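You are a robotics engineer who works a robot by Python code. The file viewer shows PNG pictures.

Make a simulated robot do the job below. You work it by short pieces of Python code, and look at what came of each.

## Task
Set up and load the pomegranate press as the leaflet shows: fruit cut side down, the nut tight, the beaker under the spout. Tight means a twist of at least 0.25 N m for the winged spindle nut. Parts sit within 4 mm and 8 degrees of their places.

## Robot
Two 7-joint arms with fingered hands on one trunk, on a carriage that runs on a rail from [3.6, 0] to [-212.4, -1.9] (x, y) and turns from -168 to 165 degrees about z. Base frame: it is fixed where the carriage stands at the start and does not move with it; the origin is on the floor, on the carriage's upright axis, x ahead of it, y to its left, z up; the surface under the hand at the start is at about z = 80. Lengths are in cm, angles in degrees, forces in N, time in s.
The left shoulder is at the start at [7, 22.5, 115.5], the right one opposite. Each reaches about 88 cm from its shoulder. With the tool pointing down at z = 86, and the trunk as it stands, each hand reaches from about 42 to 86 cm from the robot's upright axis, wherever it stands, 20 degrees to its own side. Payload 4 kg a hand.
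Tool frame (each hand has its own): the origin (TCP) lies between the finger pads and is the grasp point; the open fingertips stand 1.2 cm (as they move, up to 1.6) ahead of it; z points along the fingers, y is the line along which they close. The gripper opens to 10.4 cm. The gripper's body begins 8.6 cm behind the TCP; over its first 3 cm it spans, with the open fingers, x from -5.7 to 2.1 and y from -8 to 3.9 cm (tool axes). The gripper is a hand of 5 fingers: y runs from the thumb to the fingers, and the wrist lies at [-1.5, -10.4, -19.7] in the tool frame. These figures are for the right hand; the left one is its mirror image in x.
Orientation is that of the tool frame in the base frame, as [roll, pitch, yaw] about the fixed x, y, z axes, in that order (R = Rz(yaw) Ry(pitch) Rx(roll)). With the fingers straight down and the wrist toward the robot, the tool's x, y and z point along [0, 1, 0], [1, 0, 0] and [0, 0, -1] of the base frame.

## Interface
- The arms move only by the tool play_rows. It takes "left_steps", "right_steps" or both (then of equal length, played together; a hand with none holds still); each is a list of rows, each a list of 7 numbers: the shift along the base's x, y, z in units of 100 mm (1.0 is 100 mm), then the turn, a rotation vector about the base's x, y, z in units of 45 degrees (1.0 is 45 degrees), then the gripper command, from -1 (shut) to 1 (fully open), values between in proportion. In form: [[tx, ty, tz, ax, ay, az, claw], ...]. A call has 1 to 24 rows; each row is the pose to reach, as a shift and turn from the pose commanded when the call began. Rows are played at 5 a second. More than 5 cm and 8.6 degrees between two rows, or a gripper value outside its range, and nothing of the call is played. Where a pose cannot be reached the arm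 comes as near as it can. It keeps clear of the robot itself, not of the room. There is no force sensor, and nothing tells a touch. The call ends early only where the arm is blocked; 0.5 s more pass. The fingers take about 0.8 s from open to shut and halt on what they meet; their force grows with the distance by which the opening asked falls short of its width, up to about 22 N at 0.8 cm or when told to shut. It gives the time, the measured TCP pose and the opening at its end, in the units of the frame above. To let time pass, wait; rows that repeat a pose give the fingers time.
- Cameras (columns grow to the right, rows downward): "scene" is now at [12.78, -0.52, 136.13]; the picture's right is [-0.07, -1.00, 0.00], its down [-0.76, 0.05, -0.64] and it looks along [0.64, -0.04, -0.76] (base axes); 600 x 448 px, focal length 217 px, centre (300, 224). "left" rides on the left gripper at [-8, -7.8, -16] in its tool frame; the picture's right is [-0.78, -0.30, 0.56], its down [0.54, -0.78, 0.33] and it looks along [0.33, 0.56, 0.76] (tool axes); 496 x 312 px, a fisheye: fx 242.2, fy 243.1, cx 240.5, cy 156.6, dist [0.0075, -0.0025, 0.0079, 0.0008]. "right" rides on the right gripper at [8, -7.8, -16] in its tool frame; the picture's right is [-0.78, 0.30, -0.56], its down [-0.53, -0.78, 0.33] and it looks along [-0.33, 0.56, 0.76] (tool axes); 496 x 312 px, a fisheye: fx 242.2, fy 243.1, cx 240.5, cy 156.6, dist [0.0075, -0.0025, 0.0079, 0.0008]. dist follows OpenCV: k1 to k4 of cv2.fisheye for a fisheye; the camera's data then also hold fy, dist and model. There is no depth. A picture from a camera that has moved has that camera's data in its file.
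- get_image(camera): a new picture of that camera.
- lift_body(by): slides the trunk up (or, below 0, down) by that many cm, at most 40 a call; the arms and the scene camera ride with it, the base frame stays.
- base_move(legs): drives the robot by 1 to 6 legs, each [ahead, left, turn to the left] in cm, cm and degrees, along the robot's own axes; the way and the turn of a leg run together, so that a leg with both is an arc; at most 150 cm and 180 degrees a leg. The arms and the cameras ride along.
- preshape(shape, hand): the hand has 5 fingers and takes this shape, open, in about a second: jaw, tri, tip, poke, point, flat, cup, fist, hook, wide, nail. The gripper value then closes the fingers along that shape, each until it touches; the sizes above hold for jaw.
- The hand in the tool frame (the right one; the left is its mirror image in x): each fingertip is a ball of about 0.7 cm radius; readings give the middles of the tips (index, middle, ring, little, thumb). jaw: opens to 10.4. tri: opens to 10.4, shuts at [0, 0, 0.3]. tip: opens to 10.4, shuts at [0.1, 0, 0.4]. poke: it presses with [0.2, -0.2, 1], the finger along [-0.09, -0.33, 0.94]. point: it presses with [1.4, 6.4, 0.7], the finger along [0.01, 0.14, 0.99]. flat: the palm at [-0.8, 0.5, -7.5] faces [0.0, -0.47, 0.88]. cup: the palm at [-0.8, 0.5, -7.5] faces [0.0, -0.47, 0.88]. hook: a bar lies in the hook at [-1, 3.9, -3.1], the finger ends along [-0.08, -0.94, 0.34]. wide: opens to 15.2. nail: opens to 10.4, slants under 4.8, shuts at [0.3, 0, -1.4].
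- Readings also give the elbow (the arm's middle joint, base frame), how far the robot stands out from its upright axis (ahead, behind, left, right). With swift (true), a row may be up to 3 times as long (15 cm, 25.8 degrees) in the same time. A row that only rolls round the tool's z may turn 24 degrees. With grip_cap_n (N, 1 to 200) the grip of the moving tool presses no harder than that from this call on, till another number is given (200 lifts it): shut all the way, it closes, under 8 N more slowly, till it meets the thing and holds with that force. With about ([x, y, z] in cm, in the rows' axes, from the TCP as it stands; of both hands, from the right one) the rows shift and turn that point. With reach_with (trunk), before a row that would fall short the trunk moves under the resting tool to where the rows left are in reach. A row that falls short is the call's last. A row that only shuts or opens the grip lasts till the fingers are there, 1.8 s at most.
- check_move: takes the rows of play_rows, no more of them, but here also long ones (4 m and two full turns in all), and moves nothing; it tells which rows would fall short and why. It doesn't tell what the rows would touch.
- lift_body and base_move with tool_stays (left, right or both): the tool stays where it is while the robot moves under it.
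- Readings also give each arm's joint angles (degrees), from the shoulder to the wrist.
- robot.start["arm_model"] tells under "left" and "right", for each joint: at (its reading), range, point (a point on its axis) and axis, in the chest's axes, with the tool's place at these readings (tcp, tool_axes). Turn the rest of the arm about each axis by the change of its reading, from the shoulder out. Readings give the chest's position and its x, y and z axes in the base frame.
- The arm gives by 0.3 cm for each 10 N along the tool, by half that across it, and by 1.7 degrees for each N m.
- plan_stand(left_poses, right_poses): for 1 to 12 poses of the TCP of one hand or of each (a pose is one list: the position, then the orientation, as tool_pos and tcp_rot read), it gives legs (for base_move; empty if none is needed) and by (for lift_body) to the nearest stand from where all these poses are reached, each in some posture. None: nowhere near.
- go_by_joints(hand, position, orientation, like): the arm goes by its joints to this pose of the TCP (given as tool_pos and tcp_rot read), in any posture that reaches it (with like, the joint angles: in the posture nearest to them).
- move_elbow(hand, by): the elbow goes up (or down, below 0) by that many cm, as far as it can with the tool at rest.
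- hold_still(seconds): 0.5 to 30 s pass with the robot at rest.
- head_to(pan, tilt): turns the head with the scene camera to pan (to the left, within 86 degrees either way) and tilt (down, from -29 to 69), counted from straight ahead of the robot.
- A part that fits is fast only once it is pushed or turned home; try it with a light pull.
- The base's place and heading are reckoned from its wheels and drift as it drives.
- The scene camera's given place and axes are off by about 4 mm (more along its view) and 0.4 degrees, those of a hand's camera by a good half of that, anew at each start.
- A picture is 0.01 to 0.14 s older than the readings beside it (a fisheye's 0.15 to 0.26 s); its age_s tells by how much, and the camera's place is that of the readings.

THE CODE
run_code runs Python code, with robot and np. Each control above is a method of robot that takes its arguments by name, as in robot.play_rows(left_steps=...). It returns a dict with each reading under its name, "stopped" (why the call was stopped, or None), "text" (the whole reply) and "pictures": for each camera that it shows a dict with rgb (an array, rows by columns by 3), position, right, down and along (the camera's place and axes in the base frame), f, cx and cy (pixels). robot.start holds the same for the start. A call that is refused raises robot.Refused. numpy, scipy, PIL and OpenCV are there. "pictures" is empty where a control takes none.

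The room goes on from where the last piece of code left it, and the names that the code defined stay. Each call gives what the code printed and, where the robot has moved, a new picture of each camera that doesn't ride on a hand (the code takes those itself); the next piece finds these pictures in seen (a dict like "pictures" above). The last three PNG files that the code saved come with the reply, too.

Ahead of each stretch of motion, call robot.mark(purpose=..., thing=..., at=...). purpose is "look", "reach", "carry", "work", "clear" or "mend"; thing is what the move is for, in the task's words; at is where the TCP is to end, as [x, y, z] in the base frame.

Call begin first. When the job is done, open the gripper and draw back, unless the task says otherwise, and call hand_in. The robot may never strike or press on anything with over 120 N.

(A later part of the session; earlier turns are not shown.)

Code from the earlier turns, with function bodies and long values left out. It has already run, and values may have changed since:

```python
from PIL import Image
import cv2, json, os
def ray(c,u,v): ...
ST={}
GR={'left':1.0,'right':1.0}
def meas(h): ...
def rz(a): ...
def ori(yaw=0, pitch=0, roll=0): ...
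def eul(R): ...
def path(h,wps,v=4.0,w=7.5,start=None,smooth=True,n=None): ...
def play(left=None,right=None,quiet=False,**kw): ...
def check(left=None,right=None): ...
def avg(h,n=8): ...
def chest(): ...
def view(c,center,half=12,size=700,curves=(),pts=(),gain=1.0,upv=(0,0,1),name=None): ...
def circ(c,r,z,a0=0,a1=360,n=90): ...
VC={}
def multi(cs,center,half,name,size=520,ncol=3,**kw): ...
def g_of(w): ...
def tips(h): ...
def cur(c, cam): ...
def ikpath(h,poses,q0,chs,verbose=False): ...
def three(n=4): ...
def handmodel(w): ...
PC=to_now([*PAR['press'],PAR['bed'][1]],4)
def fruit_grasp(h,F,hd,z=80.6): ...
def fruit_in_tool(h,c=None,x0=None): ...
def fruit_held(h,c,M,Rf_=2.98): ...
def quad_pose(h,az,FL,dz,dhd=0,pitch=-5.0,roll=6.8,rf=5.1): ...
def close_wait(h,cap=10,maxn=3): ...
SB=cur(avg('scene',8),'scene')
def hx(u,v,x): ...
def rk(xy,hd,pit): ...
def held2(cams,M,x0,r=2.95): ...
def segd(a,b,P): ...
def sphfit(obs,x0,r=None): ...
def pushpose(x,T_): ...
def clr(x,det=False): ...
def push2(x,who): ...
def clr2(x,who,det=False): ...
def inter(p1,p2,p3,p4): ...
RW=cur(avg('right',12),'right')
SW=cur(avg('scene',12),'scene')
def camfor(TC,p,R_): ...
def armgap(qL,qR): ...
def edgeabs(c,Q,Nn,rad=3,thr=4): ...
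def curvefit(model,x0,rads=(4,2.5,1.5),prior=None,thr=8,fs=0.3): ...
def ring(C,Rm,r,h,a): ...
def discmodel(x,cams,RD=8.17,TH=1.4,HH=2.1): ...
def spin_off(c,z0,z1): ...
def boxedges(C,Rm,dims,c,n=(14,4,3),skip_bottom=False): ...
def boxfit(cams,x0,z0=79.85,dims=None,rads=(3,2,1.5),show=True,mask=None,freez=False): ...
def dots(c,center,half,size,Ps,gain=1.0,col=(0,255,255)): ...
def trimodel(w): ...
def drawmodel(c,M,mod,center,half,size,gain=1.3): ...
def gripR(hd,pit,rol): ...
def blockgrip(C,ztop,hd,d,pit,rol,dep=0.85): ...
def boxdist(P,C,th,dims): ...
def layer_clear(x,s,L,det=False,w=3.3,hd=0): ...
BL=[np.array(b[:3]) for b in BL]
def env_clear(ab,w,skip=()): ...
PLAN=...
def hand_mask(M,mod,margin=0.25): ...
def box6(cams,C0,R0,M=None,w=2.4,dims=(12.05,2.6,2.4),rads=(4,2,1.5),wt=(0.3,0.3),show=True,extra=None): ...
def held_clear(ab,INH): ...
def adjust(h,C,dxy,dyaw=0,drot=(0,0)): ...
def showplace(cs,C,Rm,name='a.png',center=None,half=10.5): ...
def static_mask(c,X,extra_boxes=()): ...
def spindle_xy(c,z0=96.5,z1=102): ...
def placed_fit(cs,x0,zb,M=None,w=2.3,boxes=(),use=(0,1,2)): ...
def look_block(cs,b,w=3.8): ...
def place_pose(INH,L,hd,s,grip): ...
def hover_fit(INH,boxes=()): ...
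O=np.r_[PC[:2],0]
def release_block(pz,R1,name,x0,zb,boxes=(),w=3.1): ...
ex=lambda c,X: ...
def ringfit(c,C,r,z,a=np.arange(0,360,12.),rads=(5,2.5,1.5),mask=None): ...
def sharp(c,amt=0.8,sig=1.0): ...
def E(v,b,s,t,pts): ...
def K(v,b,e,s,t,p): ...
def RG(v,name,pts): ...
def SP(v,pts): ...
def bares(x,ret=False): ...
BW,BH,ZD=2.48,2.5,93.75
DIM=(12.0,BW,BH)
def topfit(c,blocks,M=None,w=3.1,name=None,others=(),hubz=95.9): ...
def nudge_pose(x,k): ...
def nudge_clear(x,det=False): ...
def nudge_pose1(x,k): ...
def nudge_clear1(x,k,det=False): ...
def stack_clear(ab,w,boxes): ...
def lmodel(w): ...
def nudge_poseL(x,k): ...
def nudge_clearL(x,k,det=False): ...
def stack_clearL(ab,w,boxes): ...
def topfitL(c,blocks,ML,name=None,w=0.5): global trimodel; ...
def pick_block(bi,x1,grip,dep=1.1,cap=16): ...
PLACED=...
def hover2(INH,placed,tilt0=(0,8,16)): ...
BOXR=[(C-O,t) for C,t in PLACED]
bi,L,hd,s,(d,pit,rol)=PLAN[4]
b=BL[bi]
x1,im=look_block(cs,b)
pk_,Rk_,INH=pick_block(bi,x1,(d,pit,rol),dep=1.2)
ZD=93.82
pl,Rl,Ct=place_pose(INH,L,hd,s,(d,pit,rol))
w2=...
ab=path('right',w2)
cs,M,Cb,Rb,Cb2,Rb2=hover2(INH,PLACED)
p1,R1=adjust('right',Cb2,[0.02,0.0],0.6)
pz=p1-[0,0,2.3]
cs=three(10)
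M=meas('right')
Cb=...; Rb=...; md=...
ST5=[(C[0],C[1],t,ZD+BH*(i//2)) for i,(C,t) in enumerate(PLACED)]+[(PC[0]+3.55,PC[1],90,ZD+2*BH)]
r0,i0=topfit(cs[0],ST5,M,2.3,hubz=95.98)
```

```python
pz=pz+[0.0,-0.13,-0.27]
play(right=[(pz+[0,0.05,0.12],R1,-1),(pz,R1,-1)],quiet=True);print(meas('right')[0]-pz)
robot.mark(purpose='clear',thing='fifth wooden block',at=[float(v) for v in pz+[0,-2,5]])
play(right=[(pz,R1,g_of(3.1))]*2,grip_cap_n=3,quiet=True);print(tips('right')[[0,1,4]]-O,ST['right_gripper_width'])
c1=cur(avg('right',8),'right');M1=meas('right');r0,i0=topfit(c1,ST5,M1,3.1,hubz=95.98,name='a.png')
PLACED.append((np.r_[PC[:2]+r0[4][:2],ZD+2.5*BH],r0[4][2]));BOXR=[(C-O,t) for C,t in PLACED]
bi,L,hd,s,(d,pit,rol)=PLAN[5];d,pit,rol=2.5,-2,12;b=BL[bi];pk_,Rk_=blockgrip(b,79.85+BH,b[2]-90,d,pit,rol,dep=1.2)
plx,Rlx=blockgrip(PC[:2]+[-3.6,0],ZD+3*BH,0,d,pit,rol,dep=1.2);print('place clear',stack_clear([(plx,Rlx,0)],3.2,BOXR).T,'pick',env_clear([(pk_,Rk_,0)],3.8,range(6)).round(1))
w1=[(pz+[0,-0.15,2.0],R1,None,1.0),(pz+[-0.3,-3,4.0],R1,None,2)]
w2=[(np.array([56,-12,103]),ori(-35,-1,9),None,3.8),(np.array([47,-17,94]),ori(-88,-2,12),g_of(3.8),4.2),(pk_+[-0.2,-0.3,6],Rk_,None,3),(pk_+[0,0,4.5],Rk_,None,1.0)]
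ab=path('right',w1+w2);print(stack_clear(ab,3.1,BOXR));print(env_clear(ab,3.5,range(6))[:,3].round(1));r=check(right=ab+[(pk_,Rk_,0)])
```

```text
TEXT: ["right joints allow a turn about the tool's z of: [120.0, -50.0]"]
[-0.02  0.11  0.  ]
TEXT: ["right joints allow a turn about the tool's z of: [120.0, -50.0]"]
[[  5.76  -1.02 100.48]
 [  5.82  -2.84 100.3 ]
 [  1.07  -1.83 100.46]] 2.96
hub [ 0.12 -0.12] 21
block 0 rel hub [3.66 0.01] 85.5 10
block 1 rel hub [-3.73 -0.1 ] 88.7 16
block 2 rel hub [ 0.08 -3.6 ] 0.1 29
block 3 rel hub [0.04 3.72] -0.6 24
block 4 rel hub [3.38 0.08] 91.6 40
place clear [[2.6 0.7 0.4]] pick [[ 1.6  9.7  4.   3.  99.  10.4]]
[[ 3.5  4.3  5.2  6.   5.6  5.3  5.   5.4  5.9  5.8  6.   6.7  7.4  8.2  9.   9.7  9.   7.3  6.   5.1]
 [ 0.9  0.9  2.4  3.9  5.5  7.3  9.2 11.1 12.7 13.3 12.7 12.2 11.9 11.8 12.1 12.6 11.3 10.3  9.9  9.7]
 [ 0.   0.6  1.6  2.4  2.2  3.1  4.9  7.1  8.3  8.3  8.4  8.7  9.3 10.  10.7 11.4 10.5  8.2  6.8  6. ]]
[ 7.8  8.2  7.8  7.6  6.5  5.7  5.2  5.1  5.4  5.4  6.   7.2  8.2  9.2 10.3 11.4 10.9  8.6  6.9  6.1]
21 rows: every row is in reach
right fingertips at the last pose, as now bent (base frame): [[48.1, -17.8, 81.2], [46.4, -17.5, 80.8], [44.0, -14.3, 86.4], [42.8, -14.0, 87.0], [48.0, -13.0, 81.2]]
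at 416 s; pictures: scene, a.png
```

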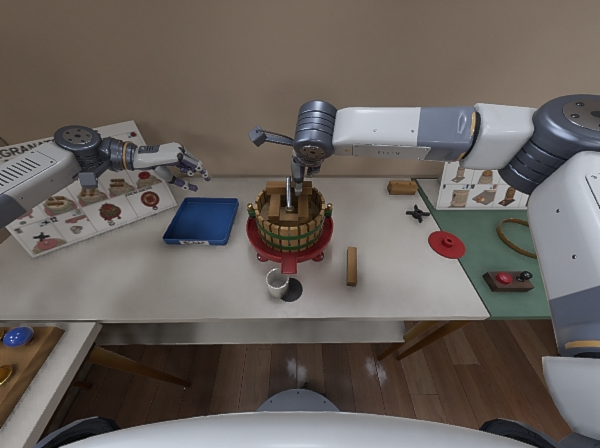

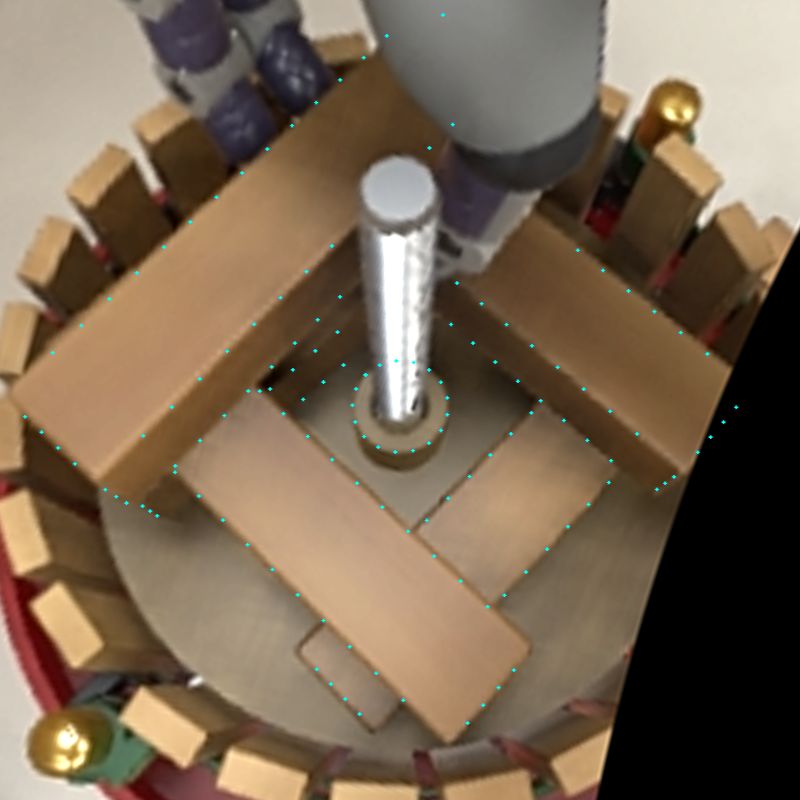

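```python
play(right=path('right',w1),grip_cap_n=200,quiet=True)
robot.mark(purpose='reach',thing='sixth wooden block',at=[float(v) for v in pk_])
play(right=path('right',w2))
cs=three(10);M=meas('right');print(tips('right')[[0,1,4]])
r1,i1=topfit(cs[1],ST5,None,hubz=95.98)
x,m=placed_fit(cs,[PC[0]+3.5,PC[1],91.5],ZD+2*BH,None,use=(1,2))
x1,im=look_block(cs,b)
Image.fromarray(np.hstack([im,cv2.resize(i1,(620,620)),dots(cs[2],np.r_[PC[:2]+[1.5,0],100],9,620,[m(x)[1][1]],gain=1.4)])).save('a.png')
```

```text
TEXT: ["right joints allow a turn about the tool's z of: [130.0, -50.0]"]
TEXT: ["right joints allow a turn about the tool's z of: [190.0, -100.0]"]
right t 421.2 pos [ 47.45 -15.49  85.95] err [-0.11 -0.08 -0.04] rot err 0.3 w 3.49 J [100.6, 20.0, -121.6, 113.9, -95.3, 97.4, 15.3] elb [42.13, -32.78, 121.0]
[[ 47.97 -18.22  85.69]
 [ 46.23 -17.95  85.37]
 [ 47.95 -12.8   85.73]]
hub [-0.16 -0.  ] 23
block 0 rel hub [ 3.73 -0.54] 84.3 23
block 1 rel hub [-3.62  0.27] 87.0 19
block 2 rel hub [ 0.17 -3.51] 0.3 33
block 3 rel hub [0.11 3.84] 1.6 35
block 4 rel hub [3.41 0.06] 90.5 49
1 block [3.25 0.05] 90.5 n 49 spindle off 0.12 [-0.05  1.  ]
2 block [ 3.28 -0.08] 90.6 n 60 spindle off -0.07 [0.97 0.25]
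joint [3.25 0.03] 90.7
box [ 49.86 -15.79  -8.59] 0.22 42
d 2.35 lat -0.06
at 421 s; pictures: scene, a.png
```

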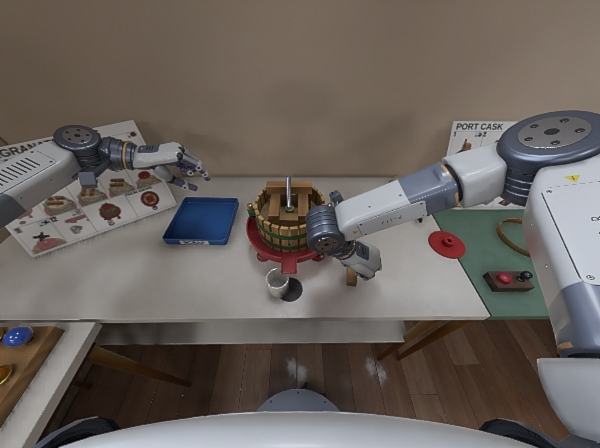

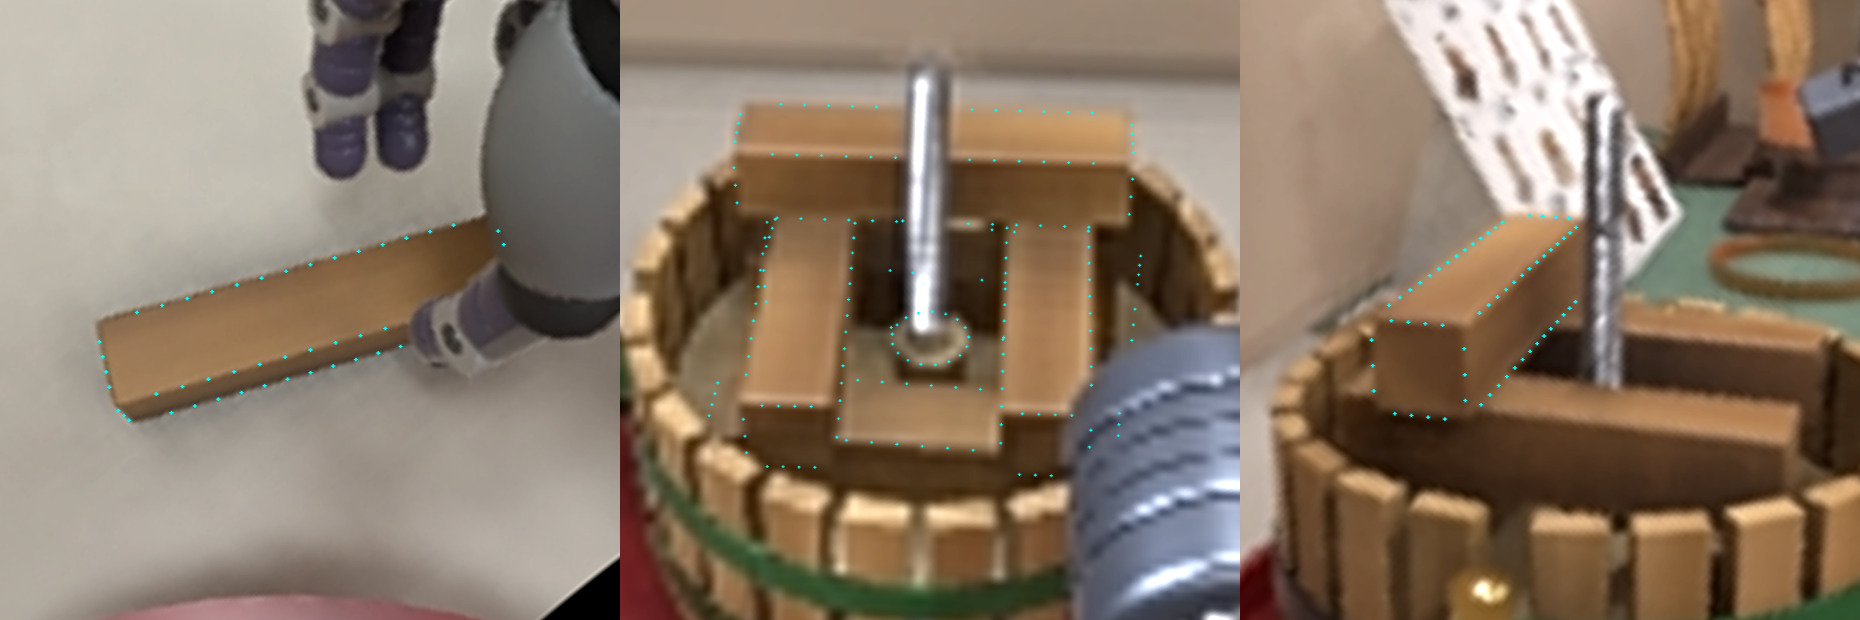

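```python
assert np.linalg.norm(x1[:2]-b[:2])<0.6 and abs(x1[2]-b[2])<3
pk_,Rk_,INH=pick_block(bi,x1,(d,pit,rol),dep=1.2,cap=14)
pl,Rl,Ct=place_pose(INH,L,hd,s,(d,pit,rol));print(pl-O)
w2=[(pk_+[0,-0.1,1.5],Rk_,-1,0.8),(pk_+[-0.5,-1,7],Rk_,-1,2.5),(np.array([45,-17,100]),ori(-65,pit,rol),-1,4),(np.array([50.5,-8,105.5]),ori(-10,pit,rol),-1,3.8),(pl+[-0.6,-1.0,4.2],Rl,-1,2.5),(pl+[0,-0.1,3.0],Rl,-1,0.8)]
ab=path('right',w2);print(len(ab));print(stack_clear(ab,2.6,BOXR));print(held_clear(ab,INH));print(stack_clear([(pl,Rl,0)],3.2,BOXR).T);r=check(right=ab+[(pl,Rl,-1)])
```

```text
TEXT: ["right joints allow a turn about the tool's z of: [190.0, -90.0]"]
[[ 47.95 -18.1   81.35]
 [ 46.21 -17.84  81.02]
 [ 47.87 -12.67  81.38]]
TEXT: ["right joints allow a turn about the tool's z of: [190.0, -90.0]"]
424.3 1.96
[[ 0.96  1.67  0.38]
 [-0.94  1.79  0.21]
 [-0.04 -1.73  0.23]]
box [ 49.96 -15.83  -6.41] 0.28 43
in hand [2.42 0.11 0.83] [178.69 -12.16  -2.16]
[ -3.84  -2.51 100.39]
22
[[ 2.1  2.7  4.9  7.2  9.2 10.1 11.1 12.1 12.9 11.9 11.   9.9  8.8  7.9  7.3  7.1  6.8  6.1  6.   6.   5.6  5.2]
 [ 9.8  9.8 10.3 10.7 11.2 12.3 13.9 15.9 18.1 18.2 18.4 17.9 16.2 14.6 13.  11.3  9.3  6.8  4.3  2.   1.5  1. ]
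 [ 4.1  4.5  6.   7.9  9.8 11.7 12.8 13.8 14.6 13.5 12.5 11.5 10.5  9.3  8.4  7.7  6.8  5.6  5.   4.5  3.9  3.3]]
[[ 8.5  8.6  9.   9.4  8.9  8.2  7.5  7.   6.6  4.9  3.8  3.4  3.7  4.4  5.1  5.8  6.1  5.8  5.6  5.3  4.7  4.2]
 [17.4 17.4 17.8 18.3 17.8 17.  16.3 15.8 15.4 13.6 11.9 10.5  9.2  7.7  6.6  5.9  5.1  4.2  3.4  2.4  2.2  1.9]]
[[2.5 0.9 0.3]]
23 rows: every row is in reach
right fingertips at the last pose, as now bent (base frame): [[56.9, 0.9, 100.1], [56.9, -1.0, 99.8], [54.5, -3.8, 106.0], [54.4, -5.0, 106.4], [53.3, -0.1, 100.1]]
at 424 s; pictures: scene, a.png
```

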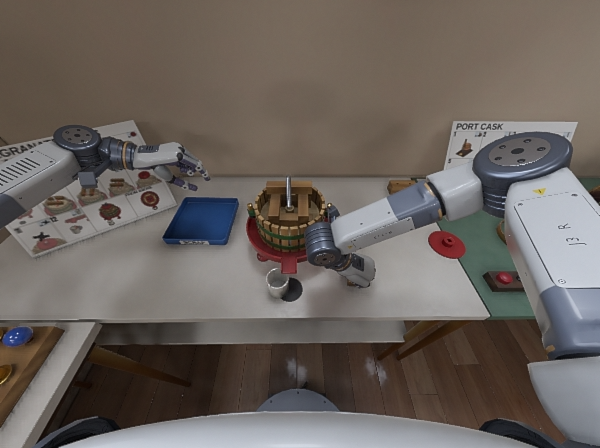

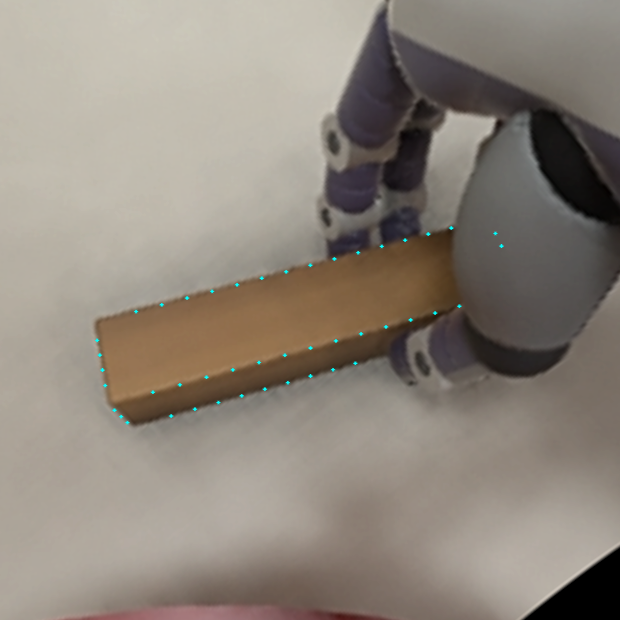

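```python
robot.mark(purpose='carry',thing='sixth wooden block',at=[float(v) for v in pl])
play(right=ab)
cs,M,Cb,Rb,Cb2,Rb2=hover2(INH,PLACED);print(tips('right')[[0,1,4]]-O)
```

```text
TEXT: ["right joints allow a turn about the tool's z of: [310.0, -60.0]"]
right t 429.3 pos [ 55.19  -0.08 103.49] err [0.02 0.2  0.1 ] rot err 0.1 w 1.99 J [115.6, 26.1, -106.5, 113.3, -107.5, 66.4, -80.3] elb [38.73, -36.07, 129.04]
right only 0.87 0 [ -4.02   0.02 103.19] [ 0.29  1.69 91.01] [ 2.29 -0.28  0.8 ]
all [ -3.92   0.11 102.85] [ 0.52  3.31 90.46] [ 2.32 -0.17  1.15]
[[ -2.01  -1.56 103.2 ]
 [ -2.1   -3.12 102.94]
 [ -5.56  -2.33 103.32]]
at 429 s; pictures: scene, a.png
```

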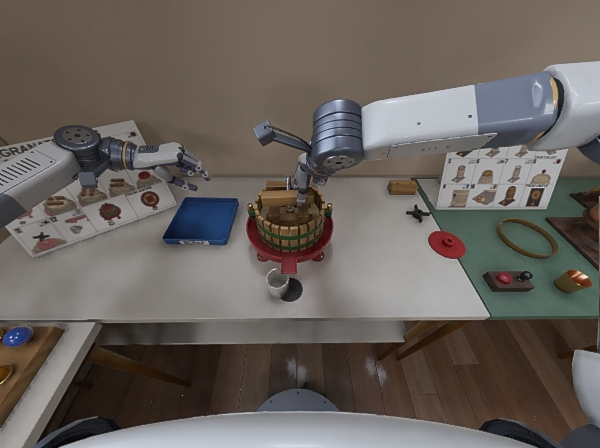

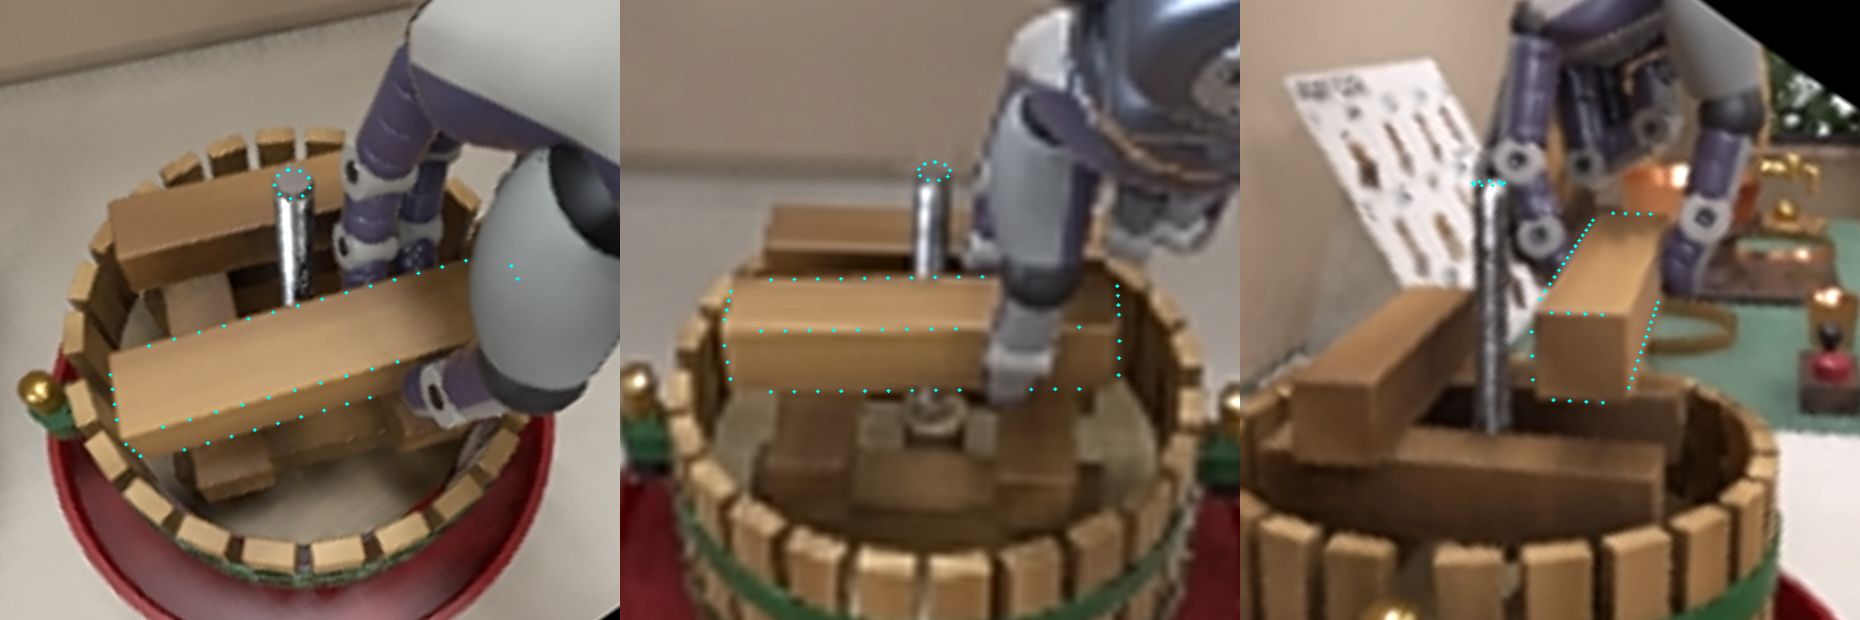

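```python
p1,R1=adjust('right',Cb2,[0.3,-0.05],-0.3,(2.5,0))
pz=p1-[0,0,2.8]
play(right=path('right',[(p1-[0,0,1.7],R1,-1,0.85),(pz,R1,-1,0.36)]))
cs=three(10);M=meas('right');print(tips('right')[[0,1,4]]-O)
(Cb,Rb),md=box6(cs,np.r_[PC[:2]+[-3.65,0],ZD+2.5*BH],rz(90),M,extra=lambda c,X:static_mask(c,X,PLACED),dims=DIM,rads=(3,2,1.2),wt=(1.0,0.4))
print(Cb-O,eul(Rb),M[1].T@(Cb-M[0]))
(Cf,Rf5),md5=box6(cs,PLACED[4][0],rz(90.7),M,extra=lambda c,X:static_mask(c,X,PLACED[:4]+[(Cb,90)]),dims=DIM,rads=(3,2,1.2),wt=(1.0,0.4));print(Cf-O,eul(Rf5))
for k in range(3): print(spindle_xy(cs[k],102.5,105.5))
Image.fromarray(np.hstack([dots(c,np.r_[PC[:2],100.5],9,620,[P,P5,circ(PC,0.5,106.25,n=10)],gain=1.4) for (c,P,_),(_,P5,_) in zip(md,md5)])).save('a.png')
```

```text
TEXT: ["right joints allow a turn about the tool's z of: [310.0, -50.0]"]
right t 430.7 pos [ 55.45  -0.29 100.42] err [-0.01  0.06 -0.05] rot err 0.3 w 2.0 J [111.8, 27.5, -108.1, 114.6, -113.2, 63.4, -77.1] elb [39.09, -36.74, 126.92]
[[ -1.75  -1.76 100.17]
 [ -1.84  -3.31  99.85]
 [ -5.39  -2.48 100.25]]
box6 delta [ 0.32  0.01 -0.27  2.37  1.38  0.66] 0.27 137
[-3.33  0.01 99.8 ] [ 1.37 -2.38 90.63] [2.4  0.16 1.25]
box6 delta [ 0.03 -0.18 -0.04 -0.08 -1.55 -0.62] 0.18 119
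[  3.41  -0.1  100.03] [-1.54  0.09 90.08]
(np.float64(-0.109251004789789), array([0.13, 0.99]))
(np.float64(-0.03385115961926861), array([-0.05,  1.  ]))
(np.float64(-0.03816901427449965), array([0.97, 0.25]))
at 431 s; pictures: scene, a.png
```

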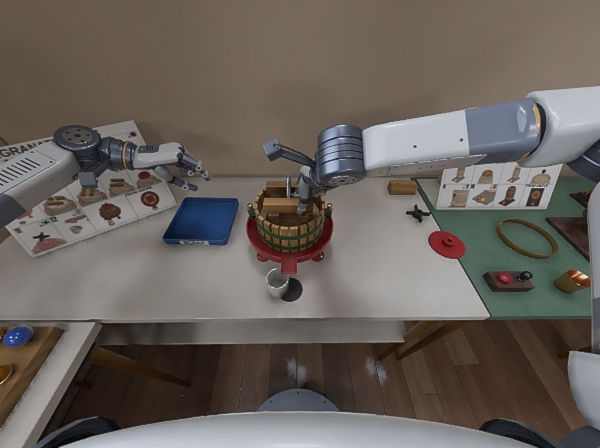

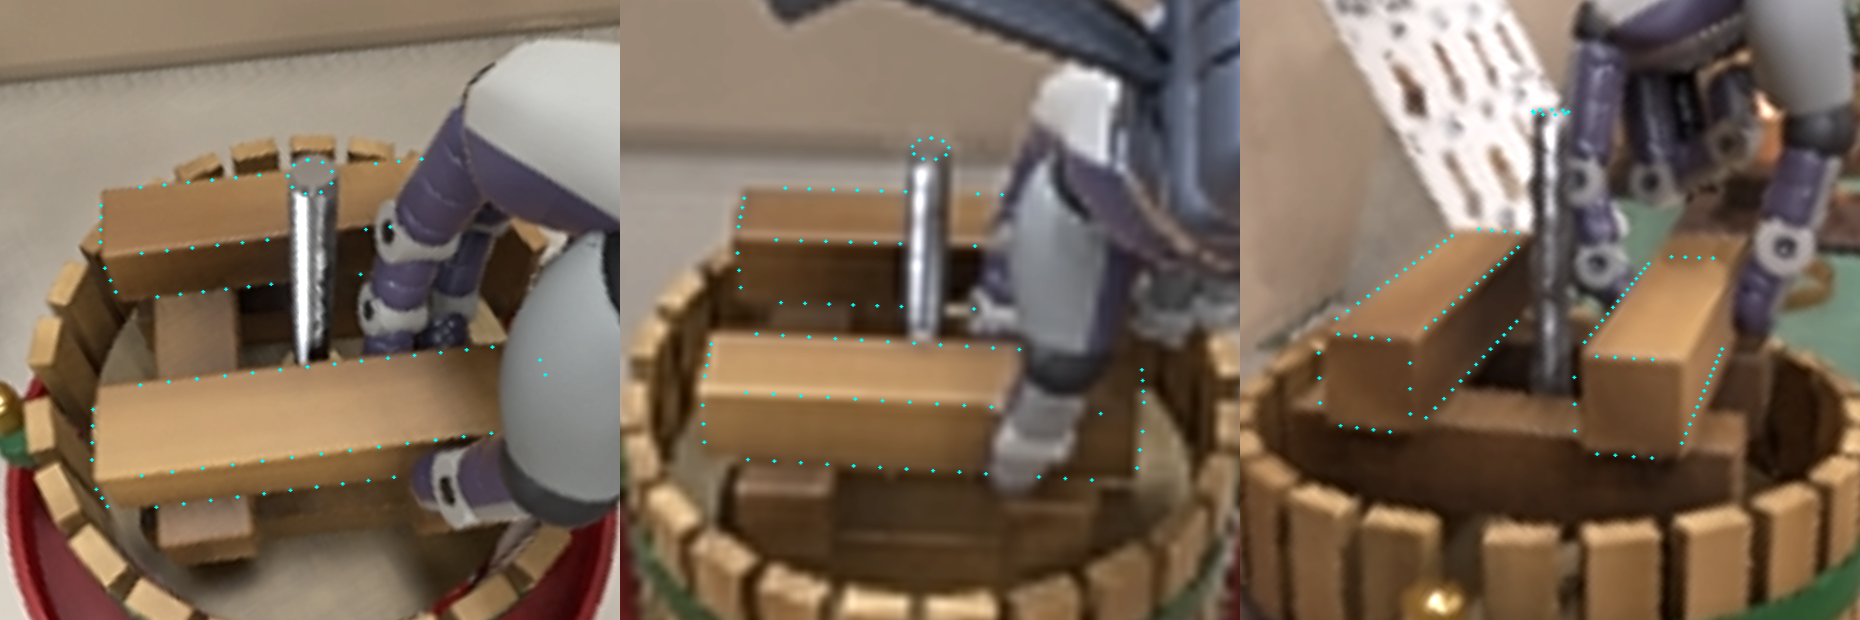

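```python
cl=cur(avg('left',20),'left')
multi([cl],np.r_[PC[:2]+[0,4],101],7,'b.png',size=1100,gain=1.7)
for x0 in ([PC[0]+3.3,PC[1],90.5],[PC[0]-3.65,PC[1],90.3]): placed_fit(cs[:2]+[cl],x0,ZD+2*BH,M)
```

```text
0 block [ 3.45 -0.12] 91.1 n 31 spindle off 0.01 [0.13 0.99]
1 block [3.31 0.05] 90.9 n 28 spindle off 0.02 [-0.05  1.  ]
2 block [3.29 0.06] 90.6 n 58 spindle off -0.05 [0.97 0.25]
joint [ 3.35 -0.04] 90.2
0 block [-3.39 -0.06] 89.9 n 42 spindle off 0.01 [0.13 0.99]
1 block [-3.54  0.11] 89.3 n 47 spindle off 0.02 [-0.05  1.  ]
2 block [-3.66  0.06] 88.9 n 41 spindle off -0.05 [0.97 0.25]
joint [-3.4  -0.04] 89.8
at 431 s; pictures: b.png
```

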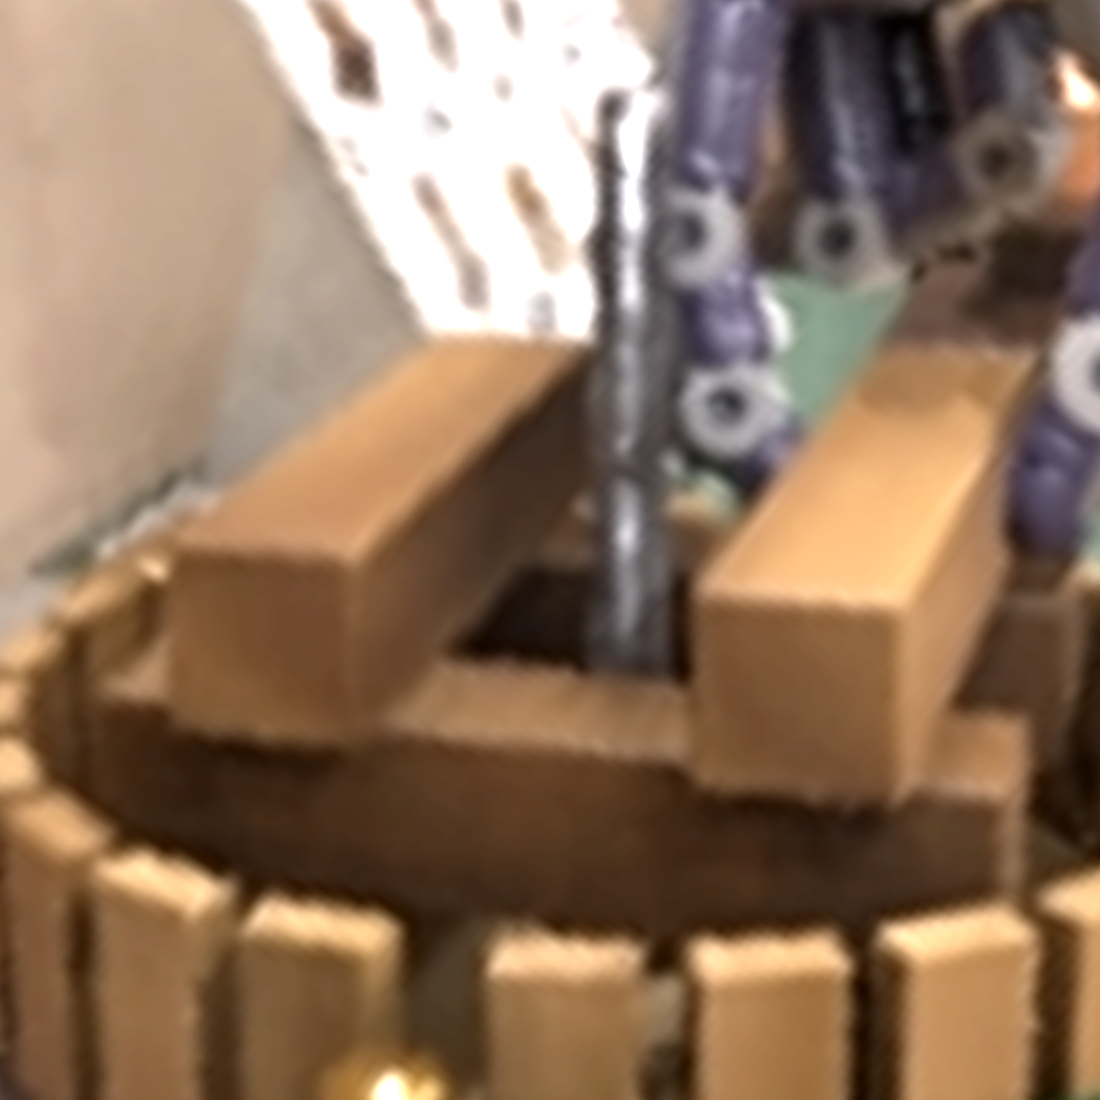

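```python
vb=VC['b.png'][0]
def hy(u,v,y):
    d=ray(vb,u,v);p=vb['position'];return (p+d*(y+PC[1]-p[1])/d[1]-O).round(2)
print('5th +y end',hy(165,552,6),hy(353,562,6),hy(353,745,6),' -y end',hy(428,335,-6),hy(590,345,-6))
print('6th +y end',hy(695,597,6),hy(900,608,6),hy(897,800,6),' -y end',hy(885,347,-6),hy(1040,350,-6))
print('spindle',hy(586,600,0),hy(671,600,0),hy(597,110,0),hy(668,110,0))
print('L2 near end',hy(1000,795,4.9),hy(1030,715,2.45))
print('spindle in right cam',ringfit(cs[0],PC,0.5,106.25,rads=(3,2,1.5))[0]-PC[:2])
```

```text
5th +y end [  4.41   6.   101.2 ] [  1.92   6.   101.29] [ 1.98  6.   98.88]  -y end [  5.    -6.   101.22] [  2.21  -6.   101.24]
6th +y end [ -2.36   6.   101.24] [ -4.78   6.   101.34] [-4.84  6.   98.95]  -y end [ -2.62  -6.   101.53] [ -5.05  -6.   101.64]
spindle [ 0.62  0.   98.96] [-0.64  0.   99.08] [  0.49   0.   106.  ] [ -0.5    0.   106.04]
L2 near end [-5.93  4.9  98.69] [-6.    2.45 98.82]
spindle in right cam [ 0.17 -0.09]
at 431 s; pictures: none, as the robot has not moved
```

```python
pz=pz+[0,0,-0.08]
robot.mark(purpose='clear',thing='sixth wooden block',at=[float(v) for v in pz+[0,-3,4]])
play(right=[(pz,R1,g_of(3.2))]*2,grip_cap_n=3,quiet=True);print(tips('right')[[0,1,4]]-O,ST['right_gripper_width'])
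c1=three(6);M1=meas('right')
placed_fit(c1,[PC[0]-3.6,PC[1],90],ZD+2*BH,M1,w=3.2)
PLACED[4]=(np.r_[PC[:2]+[3.34,0],ZD+2.5*BH],91.3);PLACED.append((np.r_[PC[:2]+[-3.62,0],ZD+2.5*BH],89.5));BOXR=[(C-O,t) for C,t in PLACED]
PL=np.array([58.5,-48.4])
SP_=cs[1]
multi([RW,SW,SB],np.r_[PL,81],7,'a.png',size=600,gain=1.5,curves=[circ(PL,5.43,80.4),circ(PL,1.4,82)])
```

```text
TEXT: ["right joints allow a turn about the tool's z of: [310.0, -50.0]"]
[[ -1.15  -1.95 100.15]
 [ -1.08  -3.63  99.82]
 [ -5.96  -2.56 100.26]] 3.62
0 block [-3.62  0.01] 89.6 n 47 spindle off 0.01 [0.12 0.99]
1 block [-3.66  0.07] 89.0 n 46 spindle off 0.02 [-0.05  1.  ]
2 block [-3.72 -0.37] 89.3 n 43 spindle off 0.08 [0.97 0.25]
joint [-3.63  0.01] 89.5
at 432 s; pictures: scene, a.png
```

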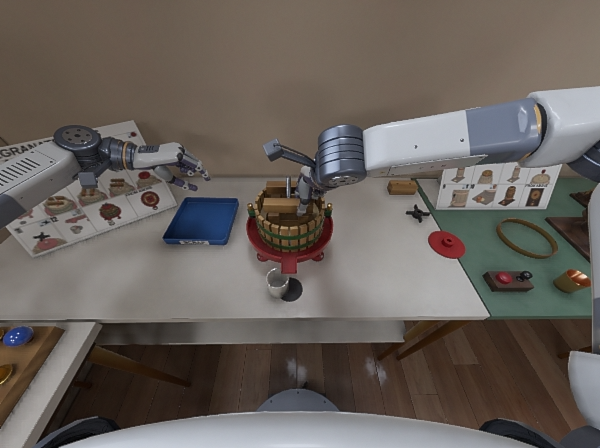

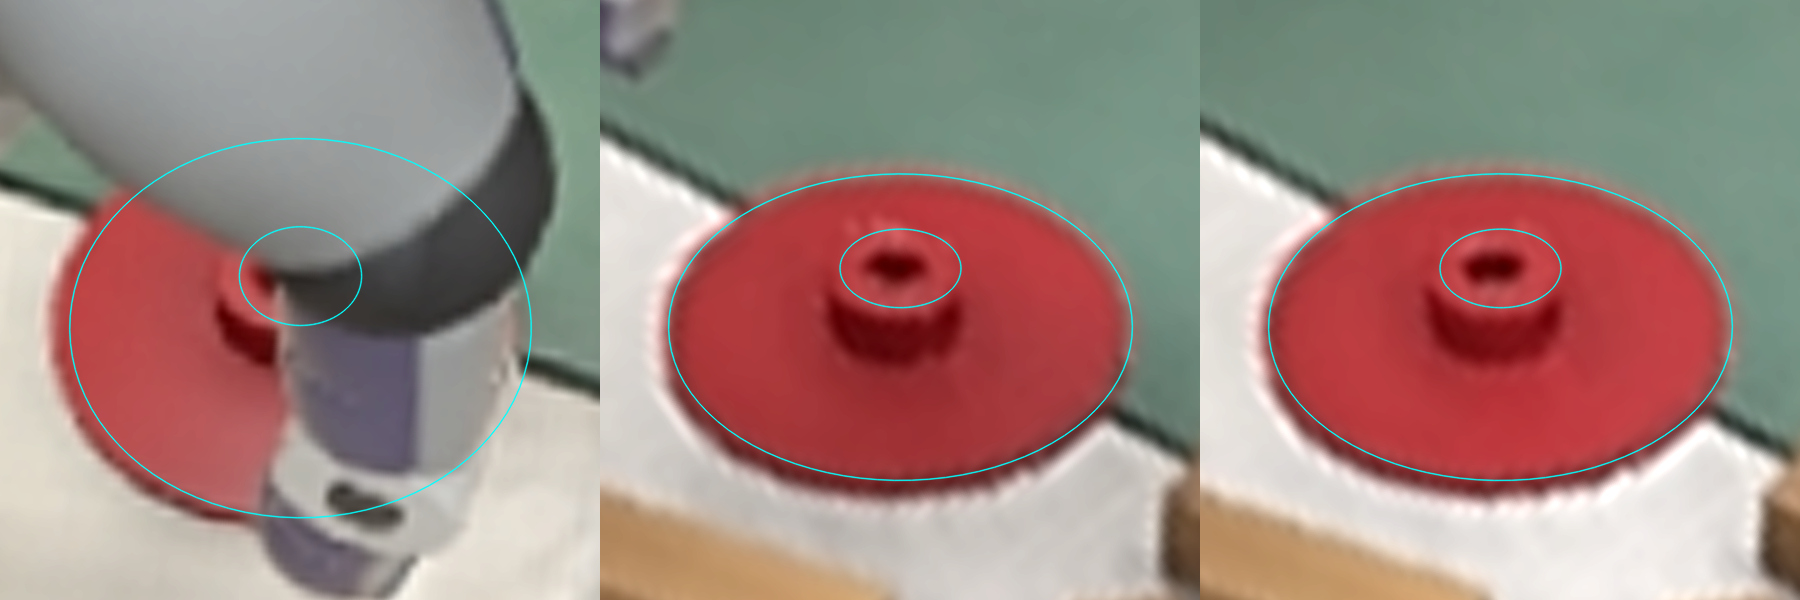

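```python
Rp_=ori(-20,0,2);pp=np.array([58.55,-48.25,81.65])
w1=[(pz+[0,-0.15,2.0],R1,None,1.0),(pz+[0,-3,4.0],R1,None,2)]
w2=[(np.array([56.5,-15,103]),ori(-5,0,10),None,3.8),(np.array([58.3,-43,92]),ori(-18,0,3),g_of(4.8),4.4),(pp+[0,0.3,5.5],Rp_,None,3),(pp+[0,0,4],Rp_,None,1.0)]
abR=path('right',w1+w2);print(stack_clear(abR[:9],3.3,BOXR));r=check(right=abR+[(pp,Rp_,0)])
Rn=ori(-66,0,-7);tl=np.array([-0.05,0.85,0.4])
TA=O+[0.9,2.45,100.68];pn=TA-Rn@tl+[0.07,-0.2,0]
wL=[(np.array([61,14,106]),ori(-70,16,-3),g_of(1.5),3),(pn+[0,1.2,4],Rn,g_of(0.5),2.6),(pn+[0,0.1,1.3],Rn,None,1.3)]
abL=path('left',wL);print(stack_clearL(abL+[(pn,Rn,0),(pn+[0.8,0,0],Rn,0)],0.8,BOXR));r=check(left=abL+[(pn,Rn,-0.9)])
abR=path('right',w2,start=(w1[-1][0],R1,GR['right']));abL=path('left',wL,n=len(abR))
oL=ikpath('left',[(a[0],a[1]) for a in abL],ST['left_joint angles'],[chest()]*len(abL));oR=ikpath('right',[(a[0],a[1]) for a in abR],ST['right_joint angles'],[chest()]*len(abR))
print([armgap(a[:7],b_[:7]) for a,b_ in zip(oL,oR)],oR[-1])
```

```text
[[ 3.3  4.2  5.   5.5  5.1  5.8  8.1 11.1 14.7]
 [ 1.   1.1  2.5  4.3  8.  11.6 15.3 19.2 20.6]
 [ 0.2  0.5  1.2  2.2  3.6  6.7 10.2 14.1 18. ]]
19 rows: every row is in reach
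right fingertips at the last pose, as now bent (base frame): [[61.0, -48.2, 81.2], [60.6, -49.9, 81.3], [56.8, -50.4, 87.1], [56.5, -51.6, 87.8], [56.3, -47.4, 81.3]]
[[10.9  9.2  8.   7.6  7.   6.6  6.7  6.7  6.   5.5  4.7  4.6]
 [18.4 15.7 13.  10.5  8.   5.5  3.1  1.5  0.9  0.6  0.5  1.3]
 [12.9 10.5  8.3  6.4  4.7  3.4  3.   2.3  1.3  0.5  0.1 -0.6]]
11 rows: every row is in reach
left fingertips at the last pose, as now bent (base frame): [[60.4, 3.6, 100.7], [60.8, 6.3, 105.7], [62.2, 7.4, 106.4], [63.2, 8.1, 106.8], [58.7, 7.6, 100.8]]
[28.3, 29.3, 29.6, 29.9, 30.4, 31.0, 32.1, 33.0, 33.0, 33.0, 33.0, 33.0, 33.0, 33.0] [  97.29   77.19 -117.32   97.94 -123.38   43.65 -120.62    0.  ]
at 432 s; pictures: scene
```

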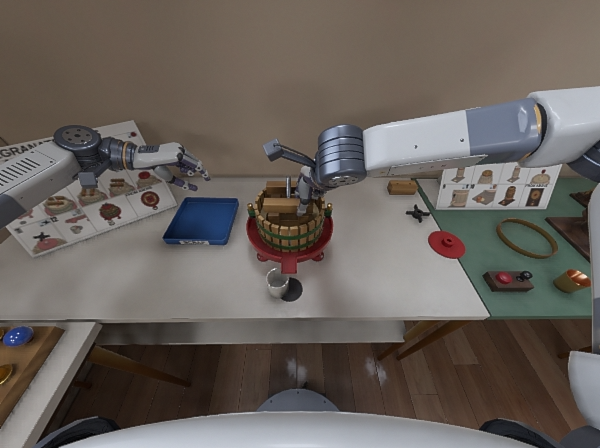

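```python
play(right=path('right',w1),grip_cap_n=200,quiet=True)
robot.mark(purpose='mend',thing='fifth wooden block: nudge it 2 mm to its place',at=[float(v) for v in pn+[0.56,0,0]])
abR=path('right',w2);abL=path('left',wL,n=len(abR))
play(left=abL,right=abR)
print(tips('left')[[0,4]]-O)
S0=cur(avg('scene',10),'scene')
g=GR['left']
print(stack_clearL([(pn+[k,0,0],Rn,0) for k in (0.4,0.5,0.56)],0.5,BOXR)[2])
play(left=path('left',[(pn,Rn,None,0.65),(pn+[0.52,0,0],Rn,None,0.18)])+[(pn+[0.52,0,0],Rn,g)])
print(tips('left')[[0,4]]-O)
cs=three(10);ML=meas('left')
hmL=hand_mask(ML,lmodel(0.5),0.3)
for c in (S0,cs[1]):
    x,m=boxfit([c],[PC[0]+3.4,PC[1],90],z0=ZD+2*BH,dims=DIM,mask=lambda c,X:hmL(c,X)&static_mask(c,X,[PLACED[5]]),rads=(2.5,1.5,1.2),show=False);print((x[:2]-PC[:2]).round(2),x[2].round(1))
Image.fromarray(np.hstack([view(S0,np.r_[PC[:2],101],8,620,gain=1.4)[0],dots(cs[1],np.r_[PC[:2],101],8,620,[m(x)[0][1]],gain=1.4),view(cs[2],np.r_[PC[:2],101],8,620,gain=1.3)[0]])).save('a.png')
```

```text
TEXT: ["right joints allow a turn about the tool's z of: [310.0, -60.0]"]
TEXT: ["left joints allow a turn about the tool's z of: [90.0, -200.0]", "right joints allow a turn about the tool's z of: [180.0, -20.0]"]
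left t 437.3 pos [ 59.62   5.59 102.39] err [-0.11  0.1   0.02] rot err 0.4 w 0.3 J [100.3, 37.3, -95.4, 91.1, 113.4, -56.0, -14.4] elb [38.55, 41.45, 120.93]
right t 437.3 pos [ 58.55 -48.15  85.53] err [ 0.    0.1  -0.12] rot err 0.3 w 4.76 J [101.4, 76.6, -122.7, 98.5, -124.3, 42.7, -118.3] elb [19.81, -55.55, 116.98]
[[  0.79   2.27 102.06]
 [  0.14   4.18 102.04]]
[-0.2 -0.3 -0.3]
TEXT: ["left joints allow a turn about the tool's z of: [90.0, -200.0]"]
left t 438.6 pos [ 60.2    5.59 101.05] err [-0.05  0.2  -0.02] rot err 0.4 w 0.3 J [100.0, 36.6, -96.9, 89.9, 113.9, -54.6, -15.7] elb [38.55, 40.81, 120.8]
[[  1.37   2.27 100.72]
 [  0.72   4.18 100.7 ]]
[3.36 0.06] 89.7
[3.55 0.04] 89.5
at 439 s; pictures: scene, a.png
```

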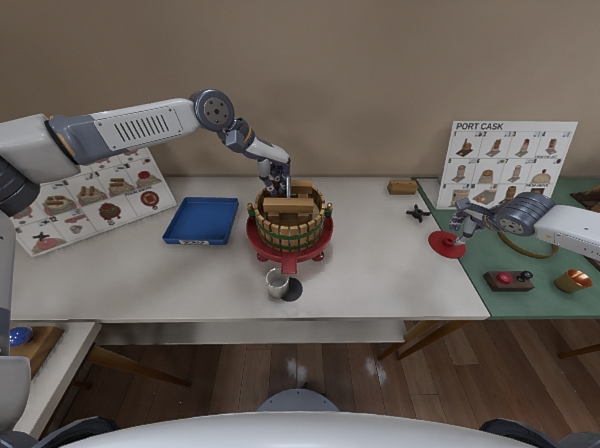

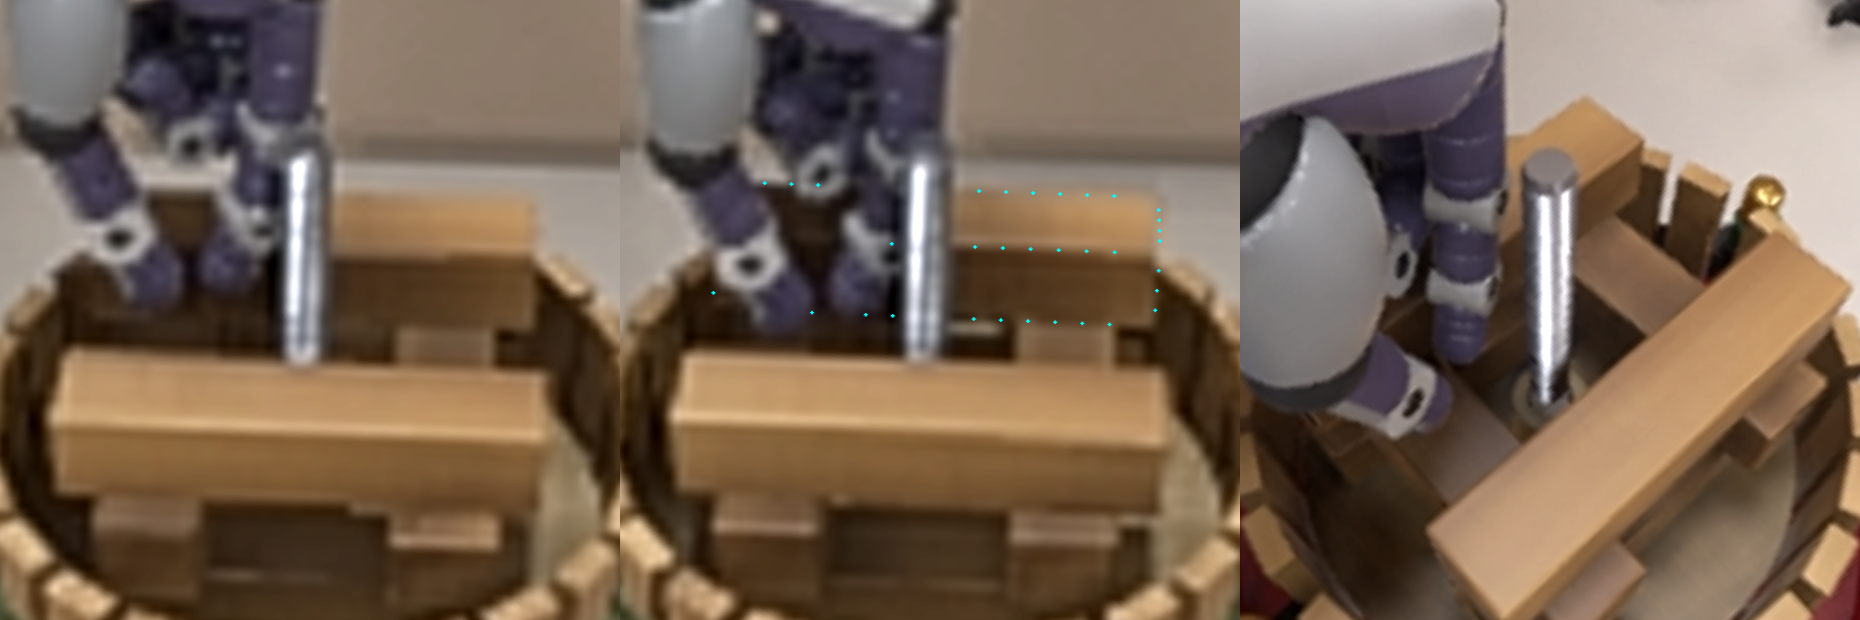

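```python
M=meas('right');print(tips('right')[[0,1,4]])
multi([cs[0],cs[1]],np.r_[PL,81],6.5,'a.png',size=750,gain=1.5,curves=[circ(pp,5.5,80.35),circ(pp,1.5,82)])
```

```text
[[ 61.77 -48.44  85.14]
 [ 61.23 -50.01  85.09]
 [ 55.58 -47.08  85.23]]
at 439 s; pictures: a.png
```

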